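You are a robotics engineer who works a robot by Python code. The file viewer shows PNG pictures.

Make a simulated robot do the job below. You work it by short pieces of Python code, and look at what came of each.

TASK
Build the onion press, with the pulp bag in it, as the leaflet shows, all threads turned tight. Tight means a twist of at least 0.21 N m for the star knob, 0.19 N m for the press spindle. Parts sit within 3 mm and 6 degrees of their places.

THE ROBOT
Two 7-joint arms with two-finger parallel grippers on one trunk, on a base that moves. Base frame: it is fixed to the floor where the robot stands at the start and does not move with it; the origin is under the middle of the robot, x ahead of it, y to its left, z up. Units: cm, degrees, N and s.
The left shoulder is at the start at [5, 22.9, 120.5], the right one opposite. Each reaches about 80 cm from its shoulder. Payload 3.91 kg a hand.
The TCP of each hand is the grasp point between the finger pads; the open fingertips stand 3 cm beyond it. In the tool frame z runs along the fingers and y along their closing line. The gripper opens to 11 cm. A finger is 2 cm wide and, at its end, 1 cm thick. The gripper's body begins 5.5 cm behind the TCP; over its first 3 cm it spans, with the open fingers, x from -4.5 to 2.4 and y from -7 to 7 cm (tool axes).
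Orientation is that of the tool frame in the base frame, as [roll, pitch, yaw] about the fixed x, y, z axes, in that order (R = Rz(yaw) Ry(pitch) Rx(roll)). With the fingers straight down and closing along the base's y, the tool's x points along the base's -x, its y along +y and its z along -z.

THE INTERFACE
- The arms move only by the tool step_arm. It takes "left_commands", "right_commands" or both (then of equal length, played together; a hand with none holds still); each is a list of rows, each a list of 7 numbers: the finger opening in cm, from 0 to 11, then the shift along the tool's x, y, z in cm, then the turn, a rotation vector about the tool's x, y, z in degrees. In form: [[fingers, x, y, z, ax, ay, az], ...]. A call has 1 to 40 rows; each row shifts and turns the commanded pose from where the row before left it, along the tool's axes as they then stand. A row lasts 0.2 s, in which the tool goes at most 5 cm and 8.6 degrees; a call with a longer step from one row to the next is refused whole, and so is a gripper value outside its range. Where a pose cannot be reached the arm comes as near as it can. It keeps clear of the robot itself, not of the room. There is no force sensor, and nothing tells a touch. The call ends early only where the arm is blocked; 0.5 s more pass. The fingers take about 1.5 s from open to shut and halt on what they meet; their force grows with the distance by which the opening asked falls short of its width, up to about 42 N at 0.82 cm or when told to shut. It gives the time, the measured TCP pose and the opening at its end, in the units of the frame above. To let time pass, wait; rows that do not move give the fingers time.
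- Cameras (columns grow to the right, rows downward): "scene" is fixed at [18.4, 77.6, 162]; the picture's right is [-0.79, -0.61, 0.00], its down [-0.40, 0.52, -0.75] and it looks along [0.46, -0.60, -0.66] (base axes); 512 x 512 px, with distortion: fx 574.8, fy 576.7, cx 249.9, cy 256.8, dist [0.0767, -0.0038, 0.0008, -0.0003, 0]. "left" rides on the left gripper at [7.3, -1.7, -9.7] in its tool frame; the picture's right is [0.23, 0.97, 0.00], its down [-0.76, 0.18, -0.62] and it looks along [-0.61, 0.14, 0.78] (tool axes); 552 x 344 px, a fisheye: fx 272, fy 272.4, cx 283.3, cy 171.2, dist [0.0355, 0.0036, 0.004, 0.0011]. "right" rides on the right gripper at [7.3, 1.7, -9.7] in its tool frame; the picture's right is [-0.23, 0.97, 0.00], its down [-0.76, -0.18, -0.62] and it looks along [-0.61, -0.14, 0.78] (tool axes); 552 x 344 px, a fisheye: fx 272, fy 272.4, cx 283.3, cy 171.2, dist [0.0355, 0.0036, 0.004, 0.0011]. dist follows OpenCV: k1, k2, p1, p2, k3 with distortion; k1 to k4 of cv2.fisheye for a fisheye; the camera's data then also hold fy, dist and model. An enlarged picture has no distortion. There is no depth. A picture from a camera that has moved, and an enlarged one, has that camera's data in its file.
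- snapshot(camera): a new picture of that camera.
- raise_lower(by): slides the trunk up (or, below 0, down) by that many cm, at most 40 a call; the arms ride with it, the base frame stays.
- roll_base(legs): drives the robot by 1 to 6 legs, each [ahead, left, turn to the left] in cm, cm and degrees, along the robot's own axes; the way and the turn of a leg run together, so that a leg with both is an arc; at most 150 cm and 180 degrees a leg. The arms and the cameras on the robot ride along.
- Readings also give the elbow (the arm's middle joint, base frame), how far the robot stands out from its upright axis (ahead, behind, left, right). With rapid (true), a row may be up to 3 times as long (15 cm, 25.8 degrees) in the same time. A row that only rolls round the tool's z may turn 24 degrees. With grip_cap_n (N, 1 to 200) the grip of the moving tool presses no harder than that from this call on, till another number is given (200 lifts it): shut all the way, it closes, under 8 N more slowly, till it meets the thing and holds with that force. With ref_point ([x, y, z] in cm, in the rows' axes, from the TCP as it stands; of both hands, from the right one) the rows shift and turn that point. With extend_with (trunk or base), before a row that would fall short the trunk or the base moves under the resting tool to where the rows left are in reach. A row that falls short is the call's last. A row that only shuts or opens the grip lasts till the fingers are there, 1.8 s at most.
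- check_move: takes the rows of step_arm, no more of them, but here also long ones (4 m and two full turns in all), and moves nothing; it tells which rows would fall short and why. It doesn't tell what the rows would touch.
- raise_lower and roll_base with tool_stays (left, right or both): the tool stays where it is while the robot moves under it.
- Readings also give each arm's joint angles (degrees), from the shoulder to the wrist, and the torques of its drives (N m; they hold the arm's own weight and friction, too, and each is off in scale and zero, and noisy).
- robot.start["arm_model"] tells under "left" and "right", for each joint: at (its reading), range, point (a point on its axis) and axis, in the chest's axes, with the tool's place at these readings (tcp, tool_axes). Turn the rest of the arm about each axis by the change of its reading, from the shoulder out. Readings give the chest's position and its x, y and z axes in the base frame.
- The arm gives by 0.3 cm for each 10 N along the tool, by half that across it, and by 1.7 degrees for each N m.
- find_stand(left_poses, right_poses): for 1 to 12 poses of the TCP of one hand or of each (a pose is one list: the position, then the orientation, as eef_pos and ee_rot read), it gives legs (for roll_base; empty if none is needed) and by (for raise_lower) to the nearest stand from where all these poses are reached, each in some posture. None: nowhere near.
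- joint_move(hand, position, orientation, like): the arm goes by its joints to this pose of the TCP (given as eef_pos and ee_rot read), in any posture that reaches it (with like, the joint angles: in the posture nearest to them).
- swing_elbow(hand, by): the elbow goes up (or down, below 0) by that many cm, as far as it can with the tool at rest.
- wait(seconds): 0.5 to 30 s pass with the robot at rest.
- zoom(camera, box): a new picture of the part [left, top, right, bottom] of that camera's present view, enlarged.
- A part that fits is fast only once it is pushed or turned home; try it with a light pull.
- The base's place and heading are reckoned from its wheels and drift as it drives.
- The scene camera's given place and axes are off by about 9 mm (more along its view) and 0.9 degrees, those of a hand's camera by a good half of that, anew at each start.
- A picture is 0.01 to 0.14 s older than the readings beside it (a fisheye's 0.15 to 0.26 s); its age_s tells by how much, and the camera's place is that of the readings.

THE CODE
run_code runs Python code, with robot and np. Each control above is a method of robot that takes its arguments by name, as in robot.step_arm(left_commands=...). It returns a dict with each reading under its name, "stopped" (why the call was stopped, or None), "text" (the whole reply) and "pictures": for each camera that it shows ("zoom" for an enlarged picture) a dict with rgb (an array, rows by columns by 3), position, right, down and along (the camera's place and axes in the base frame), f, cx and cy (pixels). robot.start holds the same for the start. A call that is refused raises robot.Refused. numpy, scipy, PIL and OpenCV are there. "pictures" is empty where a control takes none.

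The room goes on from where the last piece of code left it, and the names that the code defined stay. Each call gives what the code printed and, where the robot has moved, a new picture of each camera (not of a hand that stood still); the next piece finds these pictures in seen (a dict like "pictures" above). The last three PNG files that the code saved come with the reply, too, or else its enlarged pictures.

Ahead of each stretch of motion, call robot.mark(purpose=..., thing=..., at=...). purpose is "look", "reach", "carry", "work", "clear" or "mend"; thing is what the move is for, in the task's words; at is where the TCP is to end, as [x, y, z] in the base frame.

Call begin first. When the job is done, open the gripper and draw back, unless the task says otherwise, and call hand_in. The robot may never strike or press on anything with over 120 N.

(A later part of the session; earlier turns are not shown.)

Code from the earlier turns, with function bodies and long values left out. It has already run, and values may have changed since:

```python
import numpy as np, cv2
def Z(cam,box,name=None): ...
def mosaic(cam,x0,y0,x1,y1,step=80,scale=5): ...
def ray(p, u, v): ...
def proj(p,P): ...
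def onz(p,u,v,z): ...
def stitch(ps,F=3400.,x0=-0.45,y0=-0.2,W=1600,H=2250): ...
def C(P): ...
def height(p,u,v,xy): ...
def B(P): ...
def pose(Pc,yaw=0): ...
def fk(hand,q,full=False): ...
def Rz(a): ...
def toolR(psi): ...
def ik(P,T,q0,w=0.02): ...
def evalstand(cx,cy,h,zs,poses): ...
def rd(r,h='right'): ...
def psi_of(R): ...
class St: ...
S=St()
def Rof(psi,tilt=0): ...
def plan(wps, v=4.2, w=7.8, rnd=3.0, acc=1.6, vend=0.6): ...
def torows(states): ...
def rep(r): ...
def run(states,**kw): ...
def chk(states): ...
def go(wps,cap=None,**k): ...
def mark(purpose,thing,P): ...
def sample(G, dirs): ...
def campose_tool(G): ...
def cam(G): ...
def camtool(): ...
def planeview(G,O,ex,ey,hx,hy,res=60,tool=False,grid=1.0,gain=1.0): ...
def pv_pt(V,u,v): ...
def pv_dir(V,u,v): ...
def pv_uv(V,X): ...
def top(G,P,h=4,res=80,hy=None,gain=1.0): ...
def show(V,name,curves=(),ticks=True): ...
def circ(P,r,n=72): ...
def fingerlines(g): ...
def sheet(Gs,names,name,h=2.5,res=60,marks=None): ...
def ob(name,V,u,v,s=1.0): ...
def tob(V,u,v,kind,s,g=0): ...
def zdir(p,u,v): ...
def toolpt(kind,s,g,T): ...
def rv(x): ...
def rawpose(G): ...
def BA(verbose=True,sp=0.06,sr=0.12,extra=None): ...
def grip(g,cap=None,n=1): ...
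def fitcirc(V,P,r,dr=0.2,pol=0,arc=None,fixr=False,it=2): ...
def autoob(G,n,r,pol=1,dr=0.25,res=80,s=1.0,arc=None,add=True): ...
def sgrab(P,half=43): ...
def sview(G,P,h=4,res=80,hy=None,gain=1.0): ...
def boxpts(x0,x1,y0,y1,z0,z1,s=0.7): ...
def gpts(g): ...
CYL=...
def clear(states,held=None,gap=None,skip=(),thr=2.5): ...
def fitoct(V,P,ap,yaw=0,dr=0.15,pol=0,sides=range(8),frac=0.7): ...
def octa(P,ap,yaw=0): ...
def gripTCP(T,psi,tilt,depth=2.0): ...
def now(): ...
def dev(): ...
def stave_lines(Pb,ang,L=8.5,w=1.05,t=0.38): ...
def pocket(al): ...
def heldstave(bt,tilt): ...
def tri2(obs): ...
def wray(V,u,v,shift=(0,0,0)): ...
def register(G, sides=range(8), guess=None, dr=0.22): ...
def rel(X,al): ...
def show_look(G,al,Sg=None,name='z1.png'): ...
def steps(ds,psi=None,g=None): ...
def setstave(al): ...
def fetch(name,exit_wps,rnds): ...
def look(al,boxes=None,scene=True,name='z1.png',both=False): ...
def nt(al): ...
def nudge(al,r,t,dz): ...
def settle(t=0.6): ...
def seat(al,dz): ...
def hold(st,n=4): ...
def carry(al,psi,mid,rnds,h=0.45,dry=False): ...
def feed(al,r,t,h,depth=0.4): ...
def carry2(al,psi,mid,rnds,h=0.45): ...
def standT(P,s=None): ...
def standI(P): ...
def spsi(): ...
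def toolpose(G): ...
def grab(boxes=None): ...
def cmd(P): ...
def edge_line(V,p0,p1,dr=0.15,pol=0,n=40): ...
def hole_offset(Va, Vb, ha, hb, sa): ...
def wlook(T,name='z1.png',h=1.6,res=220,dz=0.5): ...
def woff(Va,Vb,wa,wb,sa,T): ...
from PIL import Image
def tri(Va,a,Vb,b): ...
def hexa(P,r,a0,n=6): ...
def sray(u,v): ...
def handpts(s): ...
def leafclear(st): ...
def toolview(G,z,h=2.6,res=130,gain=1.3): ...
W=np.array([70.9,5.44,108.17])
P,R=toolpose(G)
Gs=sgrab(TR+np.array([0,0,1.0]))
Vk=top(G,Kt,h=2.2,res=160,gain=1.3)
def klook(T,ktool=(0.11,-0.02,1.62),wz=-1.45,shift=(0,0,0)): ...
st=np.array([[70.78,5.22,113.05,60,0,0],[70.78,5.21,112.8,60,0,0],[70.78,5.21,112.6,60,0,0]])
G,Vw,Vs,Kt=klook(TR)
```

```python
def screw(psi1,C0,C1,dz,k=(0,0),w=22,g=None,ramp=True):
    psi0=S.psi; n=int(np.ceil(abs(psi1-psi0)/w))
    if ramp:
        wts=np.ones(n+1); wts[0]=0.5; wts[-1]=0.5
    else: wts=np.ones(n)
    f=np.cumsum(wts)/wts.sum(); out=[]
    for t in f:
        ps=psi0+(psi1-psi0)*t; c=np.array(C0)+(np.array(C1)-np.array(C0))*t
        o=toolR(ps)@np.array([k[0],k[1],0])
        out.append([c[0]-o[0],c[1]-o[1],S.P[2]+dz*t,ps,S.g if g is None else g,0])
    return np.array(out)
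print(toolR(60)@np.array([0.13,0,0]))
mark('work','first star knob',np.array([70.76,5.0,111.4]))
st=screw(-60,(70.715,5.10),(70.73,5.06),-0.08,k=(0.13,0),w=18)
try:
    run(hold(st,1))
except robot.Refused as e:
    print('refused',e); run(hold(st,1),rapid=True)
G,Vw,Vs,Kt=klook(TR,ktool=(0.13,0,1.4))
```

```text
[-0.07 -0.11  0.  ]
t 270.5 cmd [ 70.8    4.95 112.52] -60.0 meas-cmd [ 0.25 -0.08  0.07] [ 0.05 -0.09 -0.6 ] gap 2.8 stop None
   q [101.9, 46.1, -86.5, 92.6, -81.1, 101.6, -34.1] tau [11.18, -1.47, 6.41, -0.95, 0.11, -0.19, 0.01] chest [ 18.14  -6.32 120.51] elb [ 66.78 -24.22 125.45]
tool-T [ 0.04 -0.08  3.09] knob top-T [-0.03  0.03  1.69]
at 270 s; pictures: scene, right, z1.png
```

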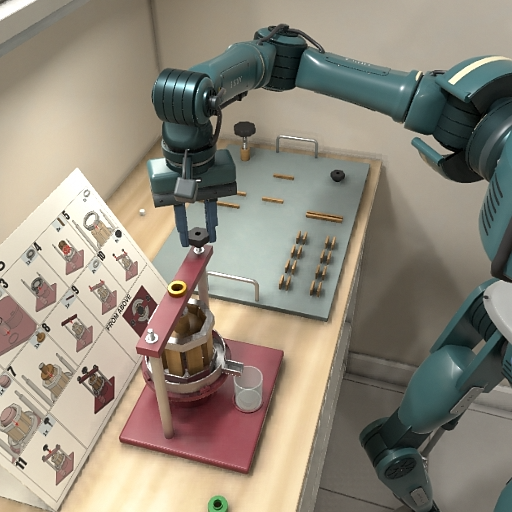

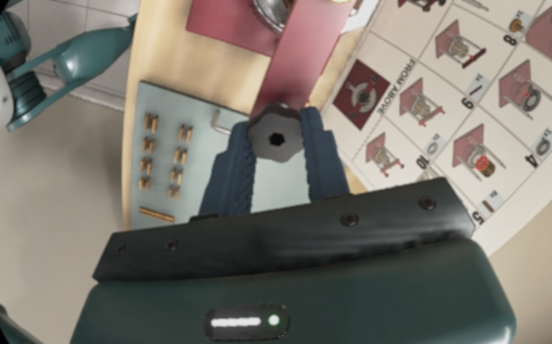

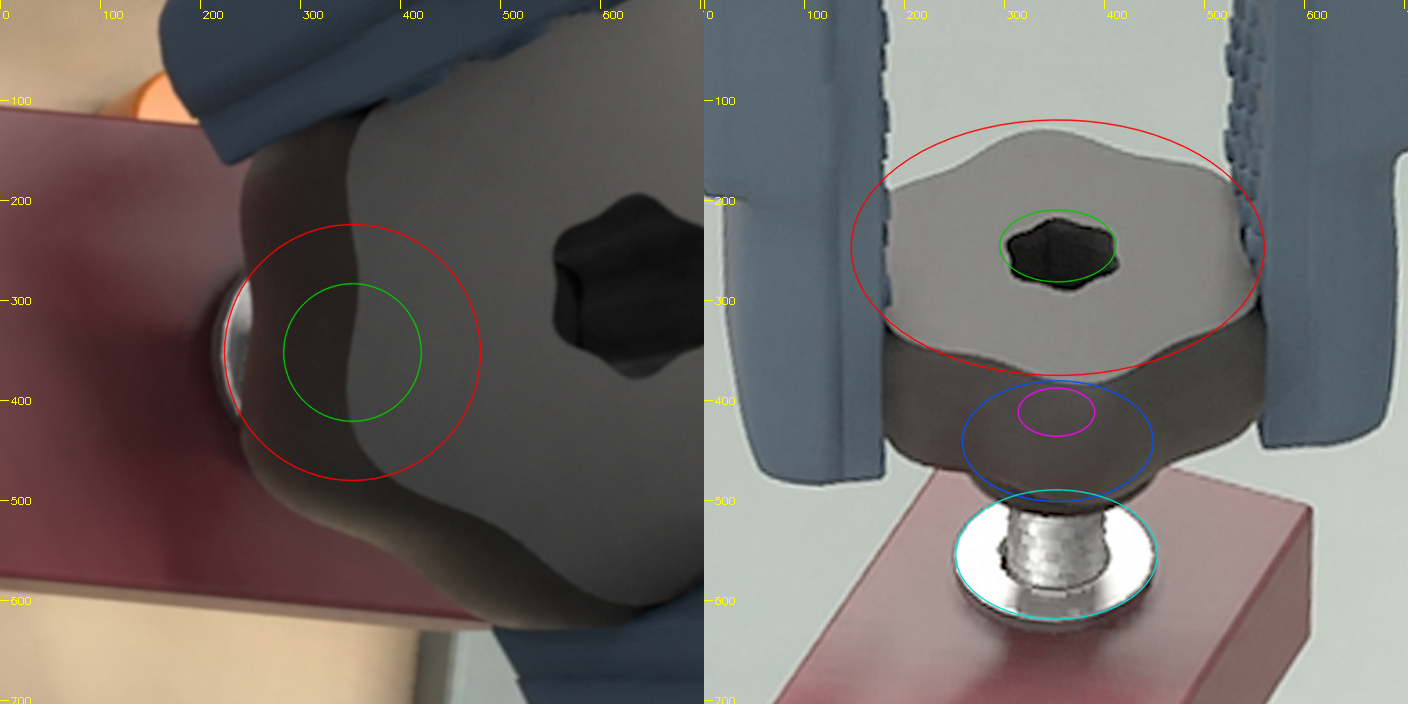

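```python
st=screw(-240,(70.73,5.06),(70.74,5.0),-0.18,k=(0.13,0),w=22)
run(hold(st,1))
G,Vw,Vs,Kt=klook(TR,ktool=(0.13,0,1.4))
```

```text
t 272.8 cmd [ 70.67   5.11 112.34] -240.0 meas-cmd [ 0.12 -0.07  0.12] [ 0.12  0.19 -0.4 ] gap 2.8 stop None
   q [108.1, 45.8, -95.7, 92.5, -76.8, 96.6, 145.0] tau [10.32, -1.05, 6.67, -2.39, -0.16, 0.0, -0.05] chest [ 18.12  -6.32 120.54] elb [ 66.25 -24.36 127.51]
tool-T [-0.21  0.08  2.95] knob top-T [-0.15 -0.03  1.55]
at 273 s; pictures: scene, right, z1.png
```

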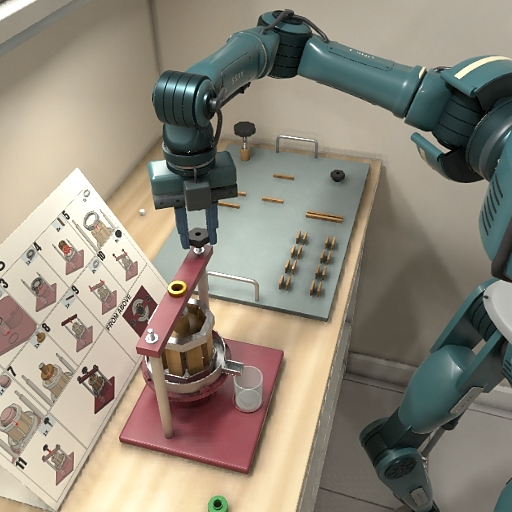

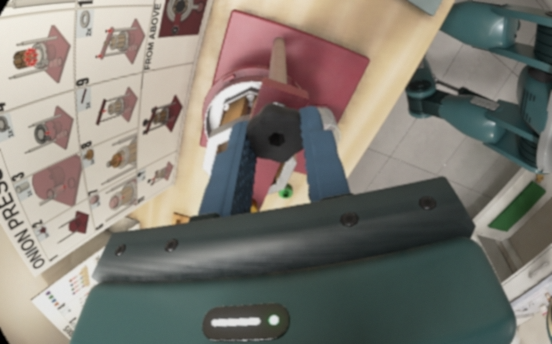

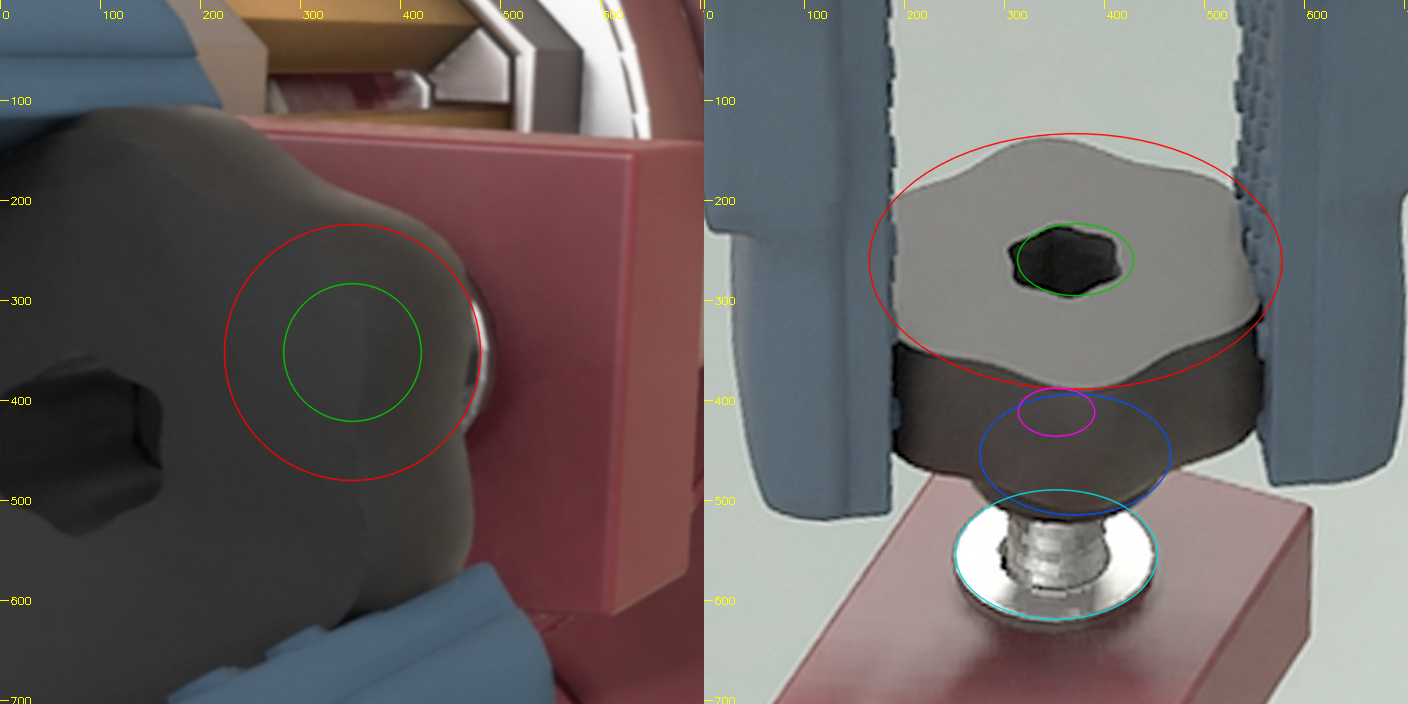

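```python
from scipy import ndimage as ndi
def kheight(T,name=None):
    Gs=sgrab(T+np.array([0,0,0.6])); V=sview(Gs,T+np.array([0,0,0.6]),h=2.75,res=128,gain=1.5)
    g=V['rgb'].astype(float).mean(2); g=ndi.gaussian_filter(g,2)
    sub=g[180:470,270:440]; lab,n=ndi.label(sub<np.percentile(sub,2)+22)
    best=None
    for i in range(1,n+1):
        m=lab==i; a=m.sum()
        ys,xs=np.nonzero(m)
        if a>2500 and xs.min()>0 and xs.max()<169 and ys.max()-ys.min()<100:
            if best is None or ys.mean()<best[1]: best=(xs.mean(),ys.mean(),a)
    if name: show(V,name,[circ(T,0.3),circ(T-np.array([0,0,1.45]),0.8)])
    if best is None: return None
    u,v=best[0]+270,best[1]+180
    o,d=wray(V,u,v); dh=d[:2]/np.linalg.norm(d[:2]); t=((T[:2]-o[:2])@dh)/(d[:2]@dh); P=o+t*d
    return round(P[2]-T[2],3),np.round(P[:2]-T[:2],2),best[2]
print(kheight(TR))
def stroke(CA,CB,pA,pB,dz,z0=None,gopen=3.9,cap=15,w=23.5,stop=None):
    # open, wind back to pA, shut, turn to pB
    P=S.P.copy(); z0=P[2] if z0 is None else z0
    st=[[P[0],P[1],P[2],S.psi,gopen,0]]
    g0=S.g; S.g=gopen
    st+=list(screw(pA,P[:2],CA,z0-P[2],w=w,ramp=True)); 
    S.g=g0
    st.append(list(st[-1])); st.append(list(st[-1][:4])+[0,0])
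    keep=(S.P.copy(),S.psi,S.g); S.P=np.array(st[-1][:3]); S.psi=pA; S.g=0
    pE=pB if stop is None else stop; f=(pE-pA)/(pB-pA)
    fw=screw(pE,CA,np.array(CA)+f*(np.array(CB)-np.array(CA)),dz*f,w=w)
    S.P,S.psi,S.g=keep
    return hold(np.vstack([np.array(st,float),fw]),1)
CA=(70.74,5.06); CB=(70.78,4.99)
H=[kheight(TR)[0]]
for i in range(2):
    st=stroke(CA,CB,60,-240,-0.105,z0=112.42 if i==0 else None)
    if i==0: print(len(st))
    run(st,grip_cap_n=15)
    h=kheight(TR,'z1.png'); print(h); H.append(h[0])
```

```text
(np.float64(1.495), array([-0.04, -0.02]), np.int64(5064))
32
t 280.7 cmd [ 70.78   4.99 112.31] -240.0 meas-cmd [0.07 0.05 0.17] [ 0.14 -0.04 -0.5 ] gap 2.83 stop None
   q [108.0, 45.6, -95.2, 92.3, -77.2, 97.1, 145.1] tau [10.66, -2.15, 5.83, -1.86, -0.01, -0.51, 0.01] chest [ 18.03  -6.28 120.42] elb [ 66.36 -24.15 127.62]
(np.float64(0.881), array([0.01, 0.  ]), np.int64(5251))
t 288.6 cmd [ 70.78   4.99 112.21] -240.0 meas-cmd [ 0.17 -0.04  0.23] [ 0.09  0.05 -0.3 ] gap 2.84 stop None
   q [107.6, 45.8, -95.2, 92.5, -77.3, 96.9, 144.9] tau [11.07, -0.45, 6.47, -1.89, -0.41, -0.24, 0.01] chest [ 18.11  -6.32 120.59] elb [ 66.19 -24.71 127.38]
(np.float64(0.776), array([0.01, 0.01]), np.int64(5149))
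at 289 s; pictures: scene, z1.png
```

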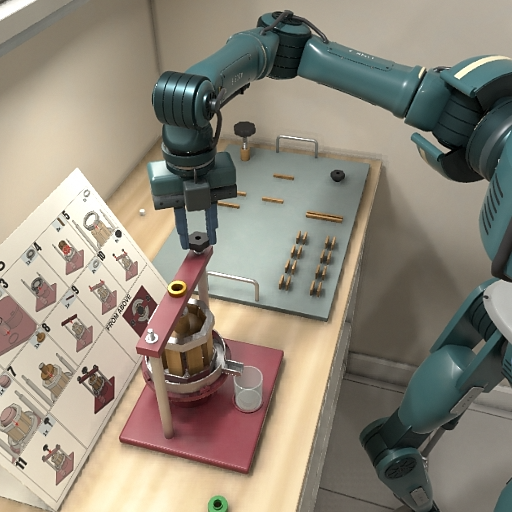

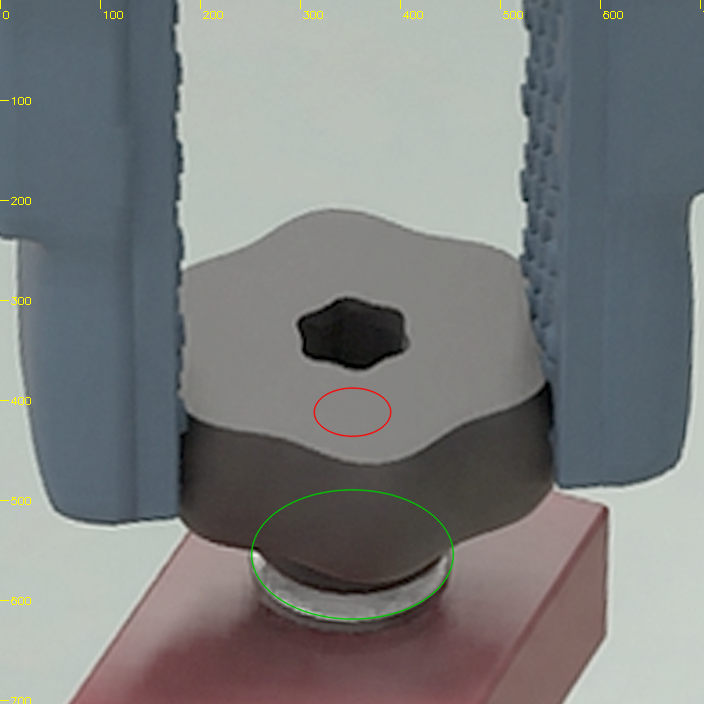

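```python
st=stroke(CA,CB,60,-240,-0.105,z0=111.62)
run(st,grip_cap_n=15)
h=kheight(TR); print(h)
def gapview(T,name='z1.png'):
    Q=T+np.array([0,0,-1.3]); Gs=sgrab(Q,half=30); V=sview(Gs,Q,h=1.3,res=300,gain=1.6); show(V,name,[circ(T-np.array([0,0,1.45]),0.8)]); return V
V=gapview(TR)
```

```text
t 296.5 cmd [ 70.78   4.99 111.52] -240.0 meas-cmd [ 0.17 -0.    0.14] [-0.   0.  -0.6] gap 2.83 stop None
   q [106.1, 46.0, -94.3, 92.9, -78.4, 96.6, 145.4] tau [11.88, -0.8, 6.46, -2.6, -0.69, -0.33, 0.03] chest [ 18.01  -6.31 120.52] elb [ 66.38 -24.39 126.72]
(np.float64(0.674), array([0.01, 0.  ]), np.int64(5235))
at 296 s; pictures: scene, right, z1.png
```

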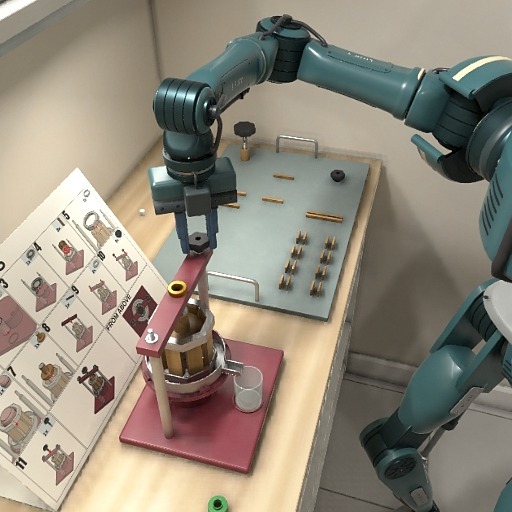

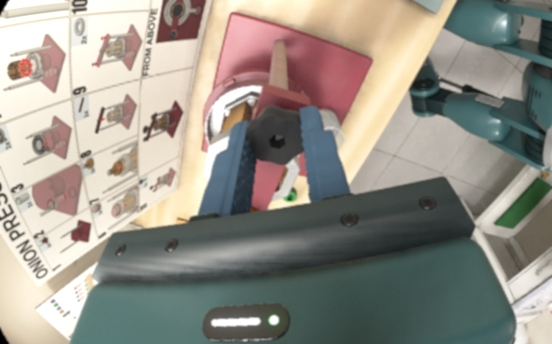

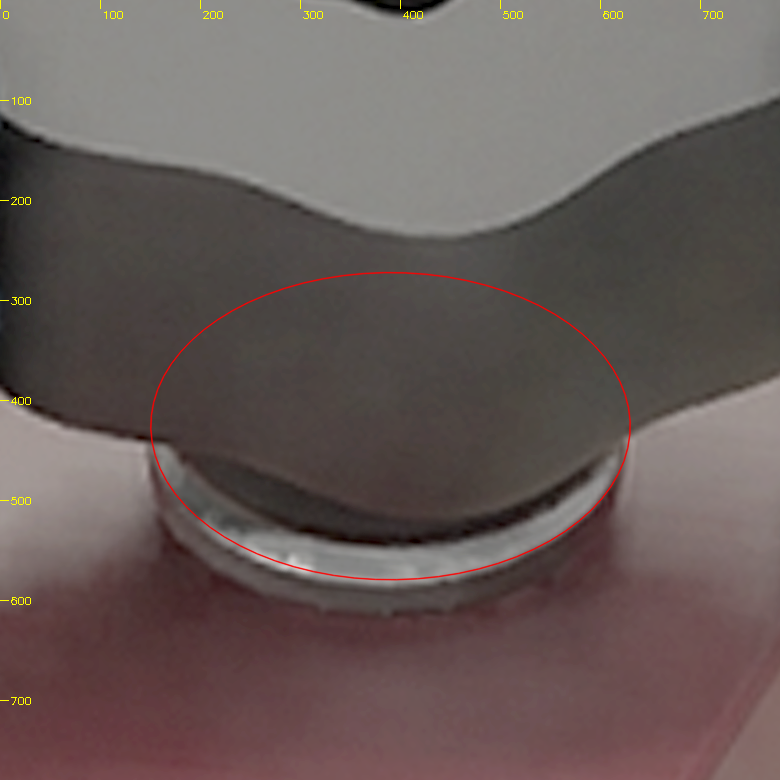

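```python
def tau7(n=6):
    # average of fresh readings while standing (check_move gives none, snapshots do)
    v=[]
    for i in range(n):
        r=robot.snapshot(camera='right')
        if 'right_joint torques' in r: v.append(r['right_joint torques'][6])
    return (np.mean(v),np.std(v),len(v)) if v else None
print(tau7())
def feel(pend,step=15,thr=0.15,pitch=0.125,Cxy=None):
    while S.psi>pend+0.1:
        p1=max(pend,S.psi-step); c=S.P[:2] if Cxy is None else Cxy(p1)
        run(np.array([[c[0],c[1],S.P[2]-pitch*(S.psi-p1)/360,p1,0,0]]))
        if abs(S.r['right_joint torques'][6])>thr: return True
    return False
Cxy=lambda p: np.array(CA)+(np.array(CB)-np.array(CA))*np.clip((60-p)/300,0,1.1)
st=stroke(CA,CB,60,-240,-0.105,stop=-165)
run(st,grip_cap_n=15)
if abs(S.r['right_joint torques'][6])<0.15:
    print(feel(-255,step=22.5,Cxy=Cxy))
print(kheight(TR)); V=gapview(TR)
```

```text
None
t 303.7 cmd [ 70.77   5.01 111.44] -165.0 meas-cmd [0.09 0.05 0.05] [ 0.1   0.03 -0.5 ] gap 2.84 stop None
   q [104.2, 46.2, -91.5, 93.1, -79.6, 98.1, 70.7] tau [11.69, -1.44, 6.83, -2.25, -0.31, -0.65, 0.01] chest [ 18.07  -6.37 120.22] elb [ 66.54 -24.43 126.22]
t 304.4 cmd [ 70.77   5.   111.43] -187.5 meas-cmd [0.09 0.09 0.05] [ 0.01  0.1  -0.3 ] gap 2.84 stop None
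   q [104.5, 46.1, -92.1, 93.0, -79.3, 97.9, 93.0] tau [11.71, -1.62, 7.3, -1.94, -0.48, -0.82, 0.06] chest [ 18.07  -6.38 120.22] elb [ 66.61 -24.21 126.04]
t 305.0 cmd [ 70.78   5.   111.42] -210.0 meas-cmd [ 0.02 -0.01  0.13] [ 0.05  0.09 -0.3 ] gap 2.84 stop None
   q [104.9, 46.1, -92.6, 92.9, -79.1, 97.5, 115.4] tau [10.97, -1.01, 6.02, -2.58, -0.64, -0.34, 0.08] chest [ 18.05  -6.35 120.23] elb [ 66.57 -24.34 125.94]
t 305.6 cmd [ 70.78   4.99 111.41] -232.5 meas-cmd [0.04 0.01 0.13] [-0.06  0.08 -0.1 ] gap 2.84 stop None
   q [106.0, 46.1, -94.6, 93.1, -78.5, 96.3, 137.5] tau [10.41, -0.89, 5.6, -2.27, -0.49, -0.13, -0.03] chest [ 18.08  -6.34 120.58] elb [ 66.4  -24.37 126.67]
t 306.3 cmd [ 70.78   4.99 111.41] -255.0 meas-cmd [0.06 0.04 0.14] [ 0.19  0.05 -0.4 ] gap 2.84 stop None
   q [106.5, 46.0, -95.2, 93.1, -78.2, 96.0, 160.3] tau [9.9, -1.41, 5.38, -2.06, -0.14, -0.11, 0.07] chest [ 18.1   -6.33 120.56] elb [ 66.55 -24.47 127.12]
False
(np.float64(0.551), array([0.02, 0.01]), np.int64(4781))
at 306 s; pictures: scene, right, z1.png
```

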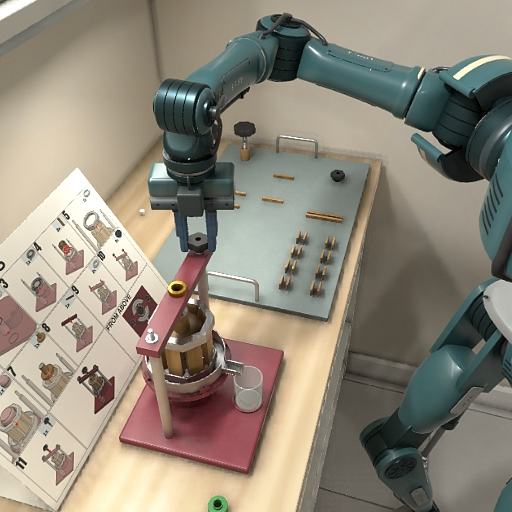

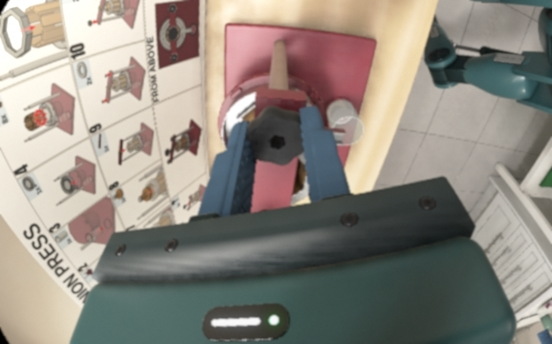

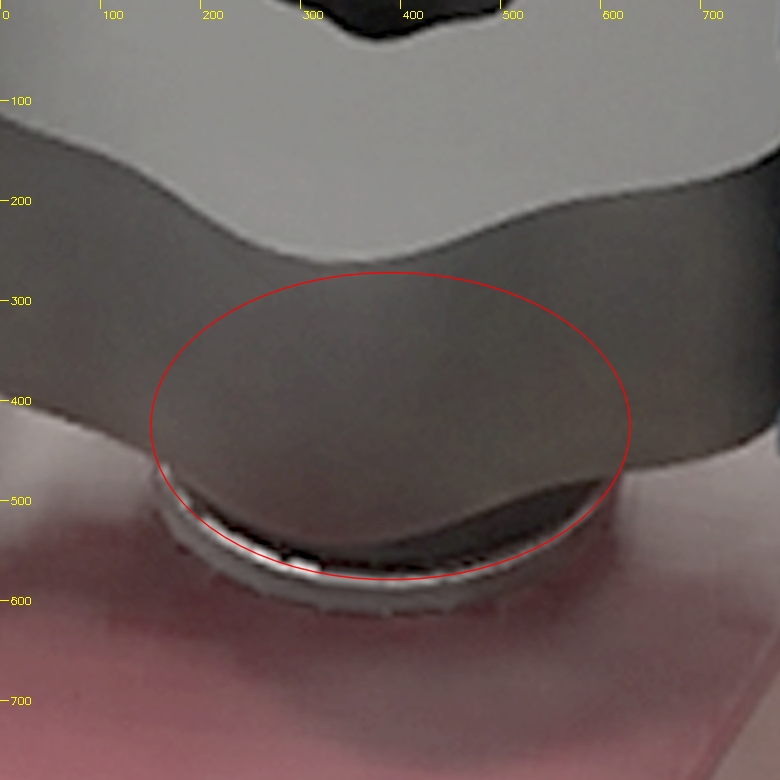

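```python
st=stroke(Cxy(-15),CB,-15,-240,-0.08,stop=-30)
run(st,grip_cap_n=18)
if abs(S.r['right_joint torques'][6])<0.15:
    print(feel(-255,step=15,Cxy=Cxy))
print(kheight(TR)); V=gapview(TR)
```

```text
t 311.4 cmd [ 70.75   5.04 111.4 ] -30.0 meas-cmd [ 0.08 -0.07  0.15] [ 0.05  0.09 -0.1 ] gap 2.83 stop None
   q [99.3, 46.1, -84.9, 93.0, -82.7, 101.3, -64.3] tau [11.21, -0.9, 6.52, -1.78, -0.48, -0.75, 0.06] chest [ 18.1   -6.39 120.37] elb [ 66.64 -24.23 124.24]
t 312.0 cmd [ 70.75   5.04 111.39] -45.0 meas-cmd [ 0.08 -0.07  0.15] [ 0.28 -0.   -0.2 ] gap 2.83 stop None
   q [99.4, 46.1, -85.0, 93.1, -82.7, 101.2, -49.0] tau [10.14, -1.64, 5.52, -1.1, -0.18, -0.61, 0.09] chest [ 18.13  -6.38 120.37] elb [ 66.64 -24.23 124.24]
t 312.5 cmd [ 70.76   5.03 111.39] -60.0 meas-cmd [ 0.08 -0.06  0.15] [ 0.19 -0.12 -0.2 ] gap 2.83 stop None
   q [100.8, 46.2, -86.9, 93.2, -81.9, 100.2, -34.2] tau [10.58, -1.62, 6.08, -1.29, 0.02, -0.64, 0.06] chest [ 18.14  -6.38 120.37] elb [ 66.67 -24.17 124.72]
t 313.1 cmd [ 70.76   5.03 111.38] -75.0 meas-cmd [ 0.09 -0.05  0.15] [ 0.15 -0.17 -0.1 ] gap 2.83 stop None
   q [100.9, 46.1, -87.2, 93.1, -81.9, 100.1, -19.3] tau [10.77, -1.06, 6.2, -0.92, -0.07, -0.78, 0.06] chest [ 18.15  -6.39 120.38] elb [ 66.67 -24.17 124.72]
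t 313.9 cmd [ 70.76   5.03 111.38] -90.0 meas-cmd [ 0.24 -0.06  0.07] [ 0.1 -0.2 -0.3] gap 2.83 stop None
   q [101.1, 46.1, -87.4, 93.1, -81.8, 100.1, -4.1] tau [10.36, -1.72, 6.14, -1.18, 0.02, -0.65, 0.06] chest [ 18.14  -6.38 120.38] elb [ 66.6  -24.02 125.27]
t 314.5 cmd [ 70.76   5.02 111.37] -105.0 meas-cmd [ 0.25 -0.06  0.07] [ 0.14 -0.25 -0.4 ] gap 2.83 stop None
   q [101.2, 46.3, -87.5, 93.3, -81.8, 99.9, 11.1] tau [9.61, -1.42, 6.39, -0.51, 0.38, -0.51, 0.09] chest [ 18.18  -6.33 120.4 ] elb [ 66.63 -24.14 125.05]
t 315.1 cmd [ 70.76   5.02 111.37] -120.0 meas-cmd [ 0.26 -0.06  0.07] [ 0.17 -0.1  -0.5 ] gap 2.83 stop None
   q [101.5, 46.3, -88.6, 93.4, -81.7, 99.0, 26.0] tau [10.41, -1.78, 5.92, -0.99, 0.48, -0.34, 0.02] chest [ 18.12  -6.23 120.76] elb [ 66.66 -23.85 125.59]
t 315.6 cmd [ 70.77   5.01 111.36] -135.0 meas-cmd [ 0.27 -0.06  0.07] [ 0.07 -0.21 -0.2 ] gap 2.83 stop None
   q [101.6, 46.2, -88.9, 93.3, -81.6, 99.0, 40.6] tau [10.45, -1.95, 5.95, -1.06, -0.01, -0.66, 0.09] chest [ 18.1   -6.24 120.75] elb [ 66.58 -24.37 125.56]
t 316.2 cmd [ 70.77   5.01 111.36] -150.0 meas-cmd [ 0.27 -0.07  0.07] [ 0.24 -0.21 -0.2 ] gap 2.83 stop None
   q [101.8, 46.4, -89.1, 93.5, -81.5, 98.8, 55.8] tau [10.45, -1.44, 5.34, -0.69, 0.03, -0.03, 0.08] chest [ 18.13  -6.2  120.75] elb [ 66.47 -24.51 125.35]
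t 317.0 cmd [ 70.77   5.01 111.35] -165.0 meas-cmd [ 0.28 -0.07  0.07] [-0.05 -0.22 -0.3 ] gap 2.83 stop None
   q [101.9, 46.3, -89.3, 93.3, -81.3, 98.8, 70.7] tau [10.48, -1.07, 7.11, -1.27, 0.08, -0.84, 0.11] chest [ 18.11  -6.23 120.74] elb [ 66.73 -24.56 125.61]
t 317.7 cmd [ 70.77   5.   111.35] -180.0 meas-cmd [ 0.27 -0.09  0.07] [ 0.1 -0.2 -0.4] gap 2.83 stop None
   q [104.6, 46.2, -92.1, 93.2, -79.6, 97.7, 85.4] tau [10.08, -1.67, 6.68, -0.54, 0.36, -0.67, 0.1] chest [ 18.09  -6.31 120.12] elb [ 66.58 -24.49 125.91]
t 318.2 cmd [ 70.77   5.   111.34] -195.0 meas-cmd [ 0.27 -0.08  0.07] [ 0.04 -0.22 -0.1 ] gap 2.83 stop None
   q [104.8, 46.1, -92.5, 93.0, -79.5, 97.6, 100.2] tau [10.73, -1.64, 6.46, -1.07, 0.03, -0.69, 0.14] chest [ 18.05  -6.34 120.14] elb [ 66.39 -24.5  126.13]
t 318.8 cmd [ 70.78   5.   111.34] -210.0 meas-cmd [ 0.26 -0.13  0.13] [ 0.07 -0.27  0.1 ] gap 2.83 stop None
   q [105.1, 46.1, -92.9, 93.0, -79.3, 97.4, 115.1] tau [10.58, -2.2, 6.38, -1.35, 0.2, -1.09, 0.18] chest [ 18.05  -6.35 120.14] elb [ 66.35 -24.52 126.15]
True
(np.float64(0.507), array([-0.01, -0.  ]), np.int64(5324))
at 319 s; pictures: scene, right, z1.png
```

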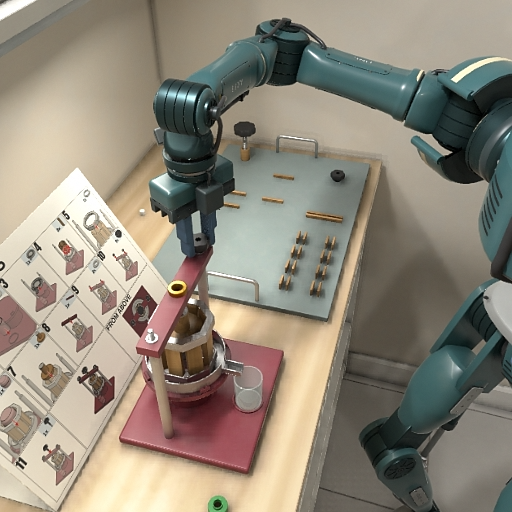

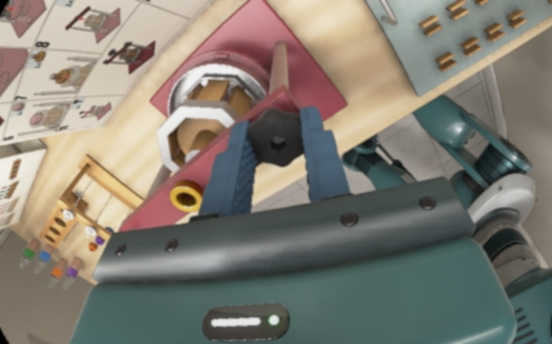

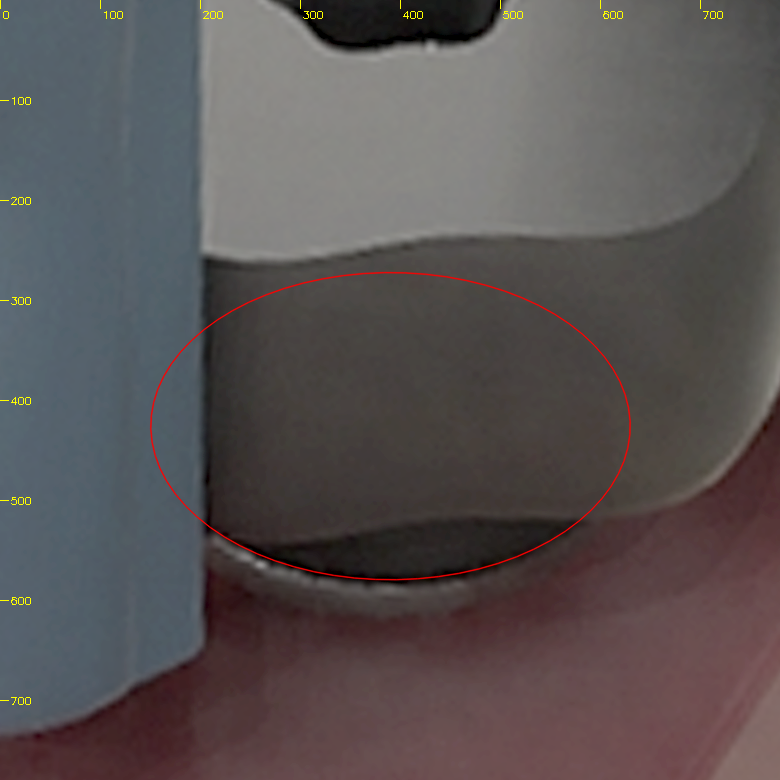

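```python
print(feel(-260,step=10,thr=0.33,pitch=0.05,Cxy=Cxy))
print(kheight(TR)); V=gapview(TR)
```

```text
t 319.4 cmd [ 70.78   4.99 111.34] -220.0 meas-cmd [ 0.24 -0.13  0.13] [ 0.01 -0.14 -0.1 ] gap 2.83 stop None
   q [105.2, 46.1, -93.1, 93.1, -79.2, 97.3, 125.1] tau [10.49, -1.81, 6.41, -0.84, 0.17, -1.28, 0.21] chest [ 18.05  -6.35 120.14] elb [ 66.35 -24.52 126.15]
t 319.9 cmd [ 70.78   4.99 111.33] -230.0 meas-cmd [ 0.24 -0.14  0.14] [-0.02 -0.28  0.1 ] gap 2.83 stop None
   q [105.4, 46.1, -93.4, 93.1, -79.1, 97.1, 134.9] tau [9.89, -1.96, 5.98, -0.84, 0.21, -1.27, 0.25] chest [ 18.17  -6.27 120.35] elb [ 66.27 -24.53 126.25]
t 320.5 cmd [ 70.78   4.99 111.33] -240.0 meas-cmd [ 0.23 -0.15  0.13] [ 0.06 -0.31  0.3 ] gap 2.83 stop None
   q [105.6, 46.1, -93.6, 93.0, -79.0, 97.0, 144.7] tau [9.95, -1.94, 5.89, -1.44, -0.15, -1.43, 0.27] chest [ 18.14  -6.28 120.35] elb [ 66.27 -24.53 126.25]
t 321.2 cmd [ 70.78   4.99 111.33] -250.0 meas-cmd [ 0.21 -0.14  0.13] [ 0.01 -0.32 -0.2 ] gap 2.83 stop None
   q [106.2, 46.2, -95.1, 93.4, -78.7, 96.0, 155.1] tau [10.57, -1.96, 6.54, -1.14, 0.15, -1.11, 0.27] chest [ 18.11  -6.32 120.69] elb [ 66.28 -24.73 126.84]
t 321.7 cmd [ 70.78   4.99 111.33] -260.0 meas-cmd [ 0.21 -0.13  0.13] [-0.05 -0.31  0.1 ] gap 2.83 stop None
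   q [106.4, 46.1, -95.4, 93.3, -78.6, 95.9, 164.7] tau [11.04, -2.2, 6.78, -1.65, -0.19, -1.26, 0.28] chest [ 18.08  -6.33 120.69] elb [ 66.46 -24.26 127.19]
False
(np.float64(0.485), array([0.01, 0.01]), np.int64(4744))
at 322 s; pictures: scene, right, z1.png
```

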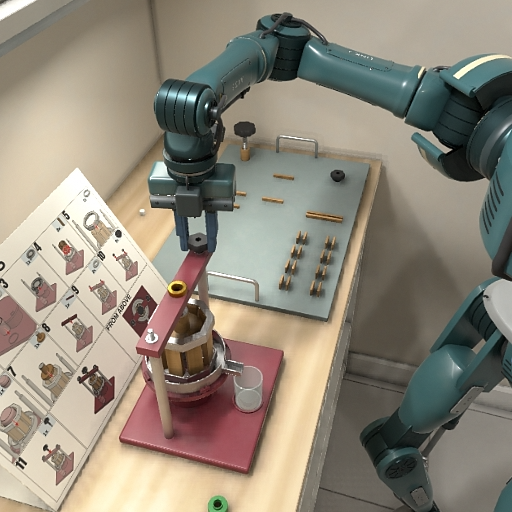

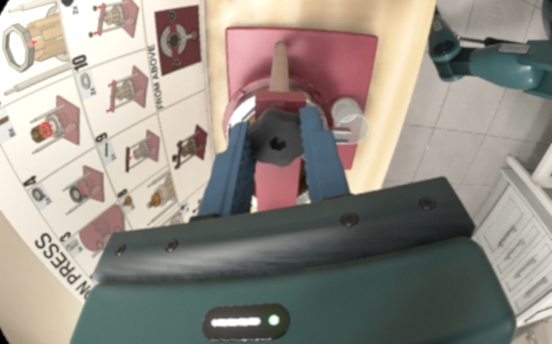

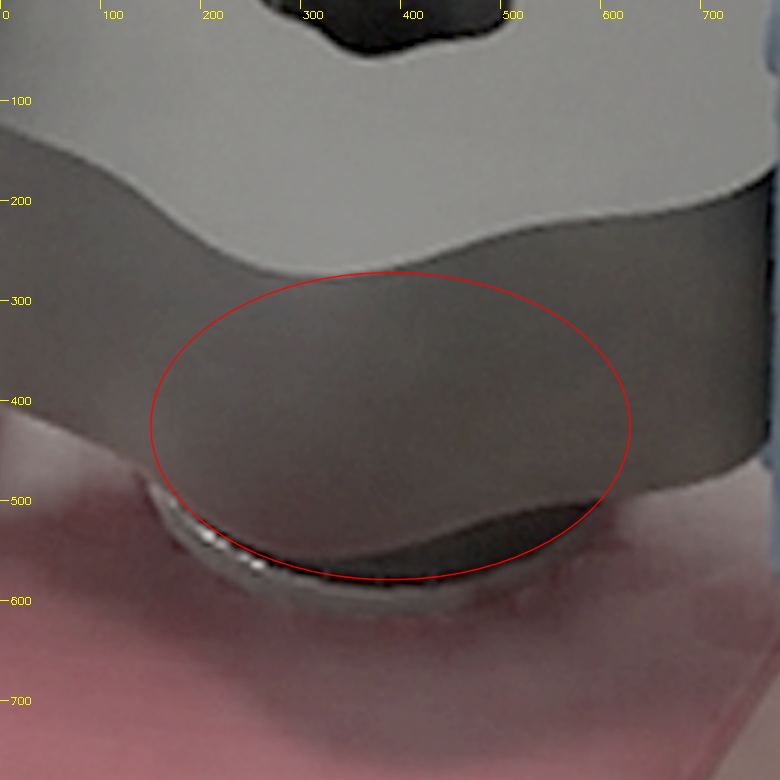

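```python
Cxy2=lambda p: Cxy(p)+np.array([-0.05,0.03])
st=stroke(Cxy2(-140),Cxy2(-240),-140,-240,0.0,stop=-152)
run(st,grip_cap_n=22)
if abs(S.r['right_joint torques'][6])<0.37:
    print(feel(-256,step=12,thr=0.37,pitch=0.05,Cxy=Cxy2))
print(kheight(TR)); V=gapview(TR)
```

```text
t 325.6 cmd [ 70.72   5.04 111.33] -152.0 meas-cmd [ 0.38 -0.07  0.05] [0.04 0.14 0.6 ] gap 2.79 stop None
   q [101.9, 46.1, -89.0, 92.9, -81.2, 99.1, 56.7] tau [11.28, -1.95, 6.88, -1.28, 0.03, -0.99, 0.33] chest [ 18.13  -6.36 120.51] elb [ 66.81 -24.25 125.32]
t 326.2 cmd [ 70.72   5.04 111.33] -164.0 meas-cmd [ 0.38 -0.08  0.05] [-0.03  0.1   0.6 ] gap 2.79 stop None
   q [102.9, 46.2, -90.6, 93.0, -80.5, 98.2, 68.5] tau [11.27, -1.93, 7.27, -1.5, 0.1, -0.86, 0.38] chest [ 18.07  -6.37 120.63] elb [ 66.53 -24.13 125.72]
True
None
at 326 s; pictures: scene, right, z1.png
```

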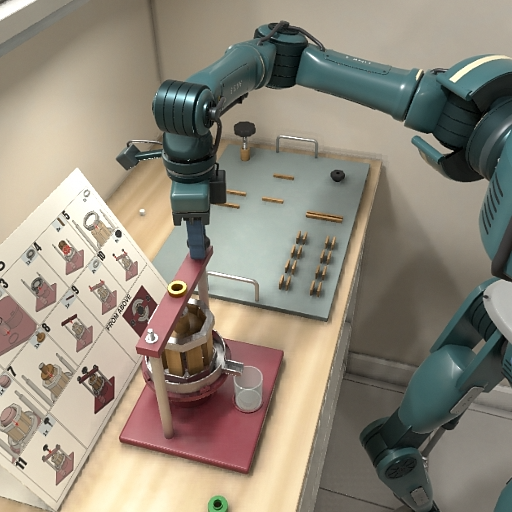

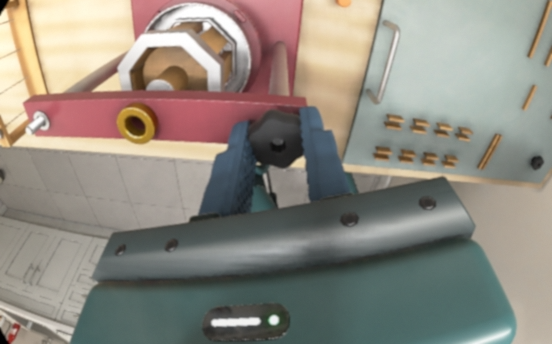

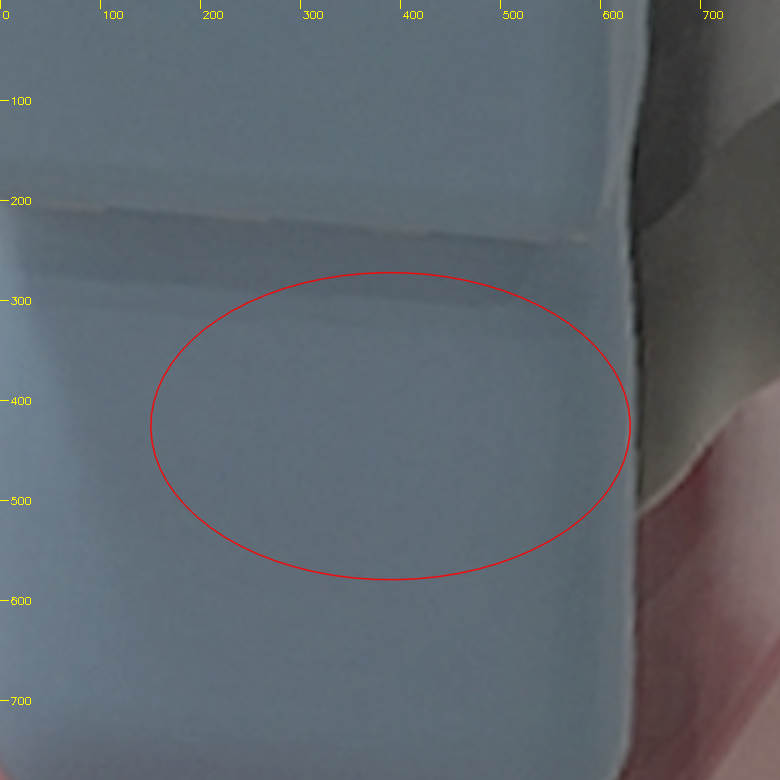

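```python
CYL['knobR']=(70.9,5.44,1.6,110.05)
OFF0=np.array([0.05,0.08,0.08])
K2=np.array([58.29,-51.3,88.15])
Pk=cmd(K2+np.array([0,0,4.6])); print(Pk)
st0=np.array([[70.72,5.04,111.33,-164,4.2,0]])
keep=(S.P.copy(),S.psi,S.g); S.g=4.2
st=plan([(np.array([70.72,5.04,115.0]),-160,4.6),(np.array([63,-32,107]),-95,4.6),(np.array([Pk[0],Pk[1],98]),-62,4.6),(Pk,-60,4.6)],w=8.3,rnd=3)
S.P,S.psi,S.g=keep
st=hold(np.vstack([st0,st]),4)
print(len(st)); print(np.round(st[:8],2)); print(chk(st)['text']); clear(st); print(leafclear(st))
```

```text
[ 57.87 -51.82  92.67]
25
[[  70.72    5.04  111.33 -164.      4.2     0.  ]
 [  70.72    5.03  112.38 -162.83    4.32    0.  ]
 [  70.47    3.86  114.36 -158.35    4.56    0.  ]
 [  69.69    0.09  113.93 -151.32    4.6     0.  ]
 [  68.9    -3.7   113.11 -144.66    4.6     0.  ]
 [  68.11   -7.49  112.29 -138.      4.6     0.  ]
 [  67.32  -11.29  111.47 -131.35    4.6     0.  ]
 [  66.53  -15.08  110.65 -124.69    4.6     0.  ]]
25 rows: every row is in reach
every row is in reach
clear {'postR': (1.88, 0.3), 'studR': (-0.08, 0.0), 'bar2': (0.38, 0.7), 'knobR': (-1.26, 0.0)}
(np.float64(16.6), 0)
at 326 s; pictures: scene
```

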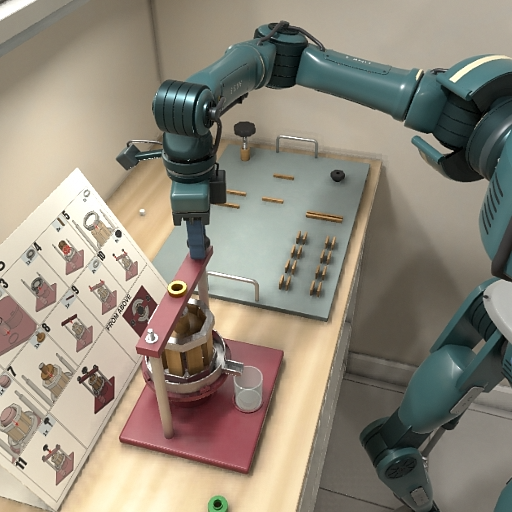

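```python
keep=(S.P.copy(),S.psi,S.g); S.g=4.2
st=plan([(np.array([70.72,5.04,116.6]),-160,4.6),(np.array([63,-32,107]),-95,4.6),(np.array([Pk[0],Pk[1],98]),-62,4.6),(Pk,-60,4.6)],w=8.3,rnd=3)
S.P,S.psi,S.g=keep
st=hold(np.vstack([st0,st]),4)
print(np.round(st[:6],2)); print(chk(st)['text'])
mark('clear','first star knob',np.array([70.72,5.04,116.0]))
run(st[:1])
mark('reach','second star knob',Pk-np.array([0,0,3.0]))
run(st[1:])
G=grab(); print(toolpose(G))
V=top(G,K2,h=3,res=110,gain=1.3)
show(V,'z1.png',[circ(K2,1.6),circ(K2,0.45)])
V2=top(sgrab(K2),K2,h=3,res=110,gain=1.3)
show(V2,'z2.png',[circ(K2,1.6),circ(K2,0.45)])
```

```text
[[  70.72    5.04  111.33 -164.      4.2     0.  ]
 [  70.72    5.04  112.41 -163.18    4.28    0.  ]
 [  70.67    4.8   115.01 -160.74    4.48    0.  ]
 [  69.94    1.29  115.63 -153.42    4.6     0.  ]
 [  69.13   -2.57  114.63 -146.65    4.6     0.  ]
 [  68.33   -6.43  113.63 -139.88    4.6     0.  ]]
25 rows: every row is in reach
every row is in reach
t 326.8 cmd [ 70.72   5.04 111.33] -164.0 meas-cmd [0.3  0.06 0.05] [-0.03  0.1   0.1 ] gap 4.17 stop None
   q [103.0, 46.0, -90.6, 93.0, -80.5, 98.2, 69.2] tau [11.19, -0.76, 6.55, -1.42, -0.22, -0.12, 0.06] chest [ 18.05  -6.32 120.63] elb [ 66.52 -24.18 125.74]
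t 331.6 cmd [ 57.87 -51.82  92.67] -60.0 meas-cmd [ 0.11  0.47 -0.48] [ 0.21  0.24 -0.1 ] gap 4.64 stop None
   q [90.5, 144.1, -107.5, 109.7, -96.1, 74.2, -115.8] tau [-3.85, -0.11, 6.1, -0.65, -0.2, -0.11, 0.0] chest [ 18.05  -6.31 120.67] elb [ 28.94 -51.41 119.73]
(array([ 58.33, -50.97,  92.3 ]), array([[-0.51,  0.86, -0.01],
       [ 0.86,  0.51,  0.01],
       [ 0.01, -0.  , -1.  ]]))
at 332 s; pictures: scene, right, z1.png, z2.png
```

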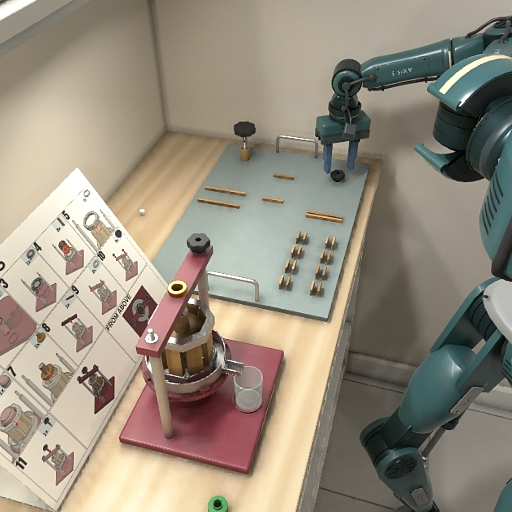

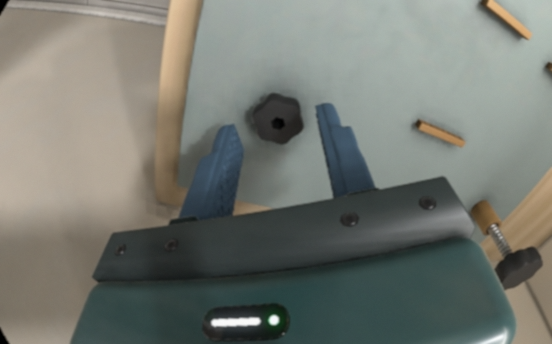

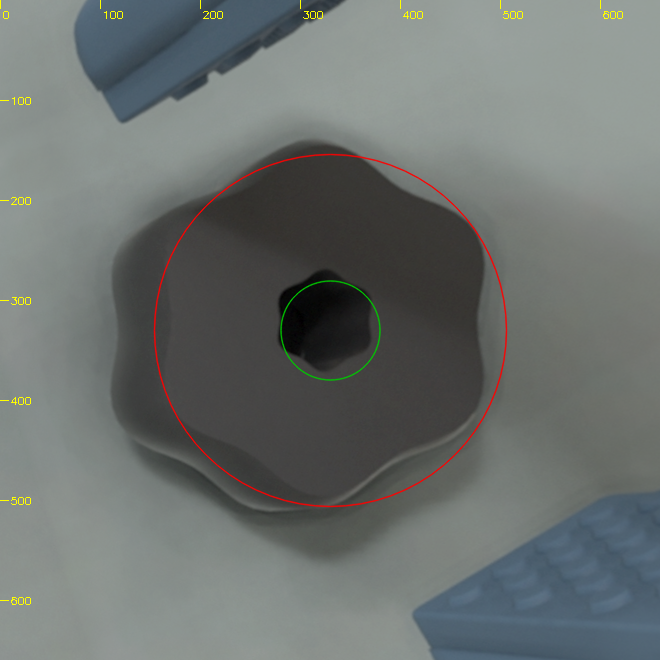

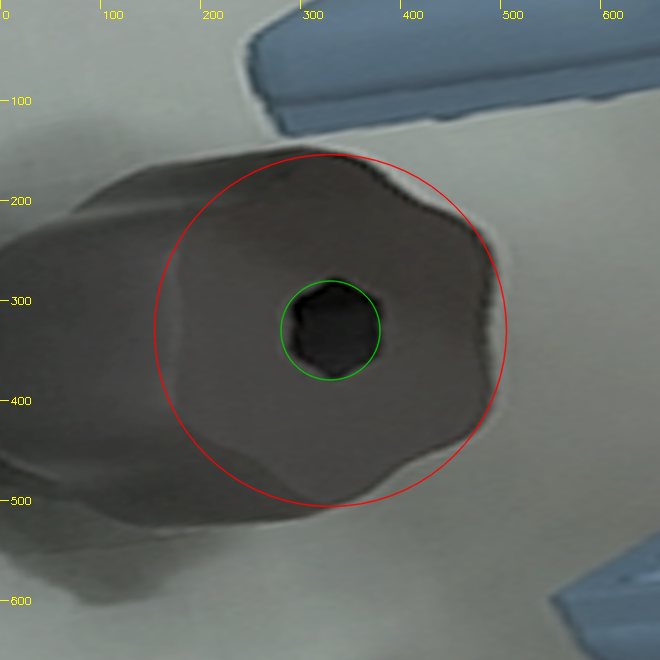

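```python
for j in robot.start['arm_model']['right']['joints'] if 'joints' in robot.start['arm_model']['right'] else []:
    print(j['range'],end=' ')
print(robot.start['arm_model']['right'].keys() if isinstance(robot.start['arm_model']['right'],dict) else '')
print(S.r['text'])
st=np.array([[57.92,-52.1,91.4,-60,4.0,0],[57.92,-52.1,90.1,-60,3.7,0]])
print(chk(st)['text'])
```

```text
dict_keys(['at', 'range', 'point', 'axis', 'slides', 'tcp', 'tool_axes'])
time: 331.6
left_eef_pos: [15.14, 35.63, 119.96]
left_ee_rot: [-180.0, 0.0, -121.4]
left_finger_gap: 11.04
left_joint angles: [-11.5, 128.7, 44.5, 130.2, -43.5, 84.6, -122.6]
left_joint torques: [5.77, 4.69, 3.35, -4.63, 0.02, 0.01, 0.03]
left_elbow: [-14.85, 33.54, 140.31]
right_eef_pos: [72.53, -27.16, 92.19]
right_ee_rot: [-179.9, -0.3, 140.9]
right_finger_gap: 4.64
right_joint angles: [90.5, 144.1, -107.5, 109.7, -96.1, 74.2, -115.8]
right_joint torques: [-3.85, -0.11, 6.1, -0.65, -0.2, -0.11, 0.0]
right_elbow: [45.44, -37.62, 119.73]
right joints allow a turn about the tool's z of: [290.0, -50.0]
trunk travel left (down, up): [-42.5, 7.8]
robot x, y, heading: [19.07, 0.51, 58.8]
stands out: [32.5, 29.5, 53.2, 64.9]
chest position: [19.11, 0.58, 120.67]
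chest axes: [[0.5198, 0.8543, 0.0], [-0.8543, 0.5198, 0.0], [0.0, 0.0, 1.0]]
2 rows: every row is in reach
every row is in reach
at 332 s; pictures: scene
```

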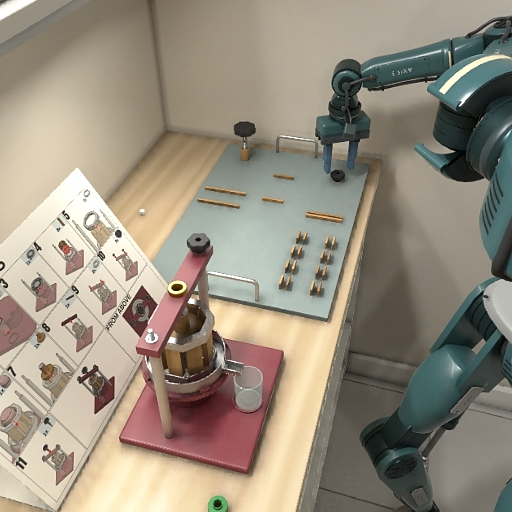

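```python
print(robot.start['arm_model']['right']['range'])
import dis
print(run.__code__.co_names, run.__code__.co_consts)
```

```text
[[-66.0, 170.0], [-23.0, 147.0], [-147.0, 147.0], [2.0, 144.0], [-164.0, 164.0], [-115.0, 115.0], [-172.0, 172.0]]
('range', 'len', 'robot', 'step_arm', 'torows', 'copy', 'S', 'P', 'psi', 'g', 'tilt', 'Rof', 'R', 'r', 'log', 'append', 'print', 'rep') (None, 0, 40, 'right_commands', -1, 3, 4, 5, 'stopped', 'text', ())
at 332 s; pictures: none, as the robot has not moved
```

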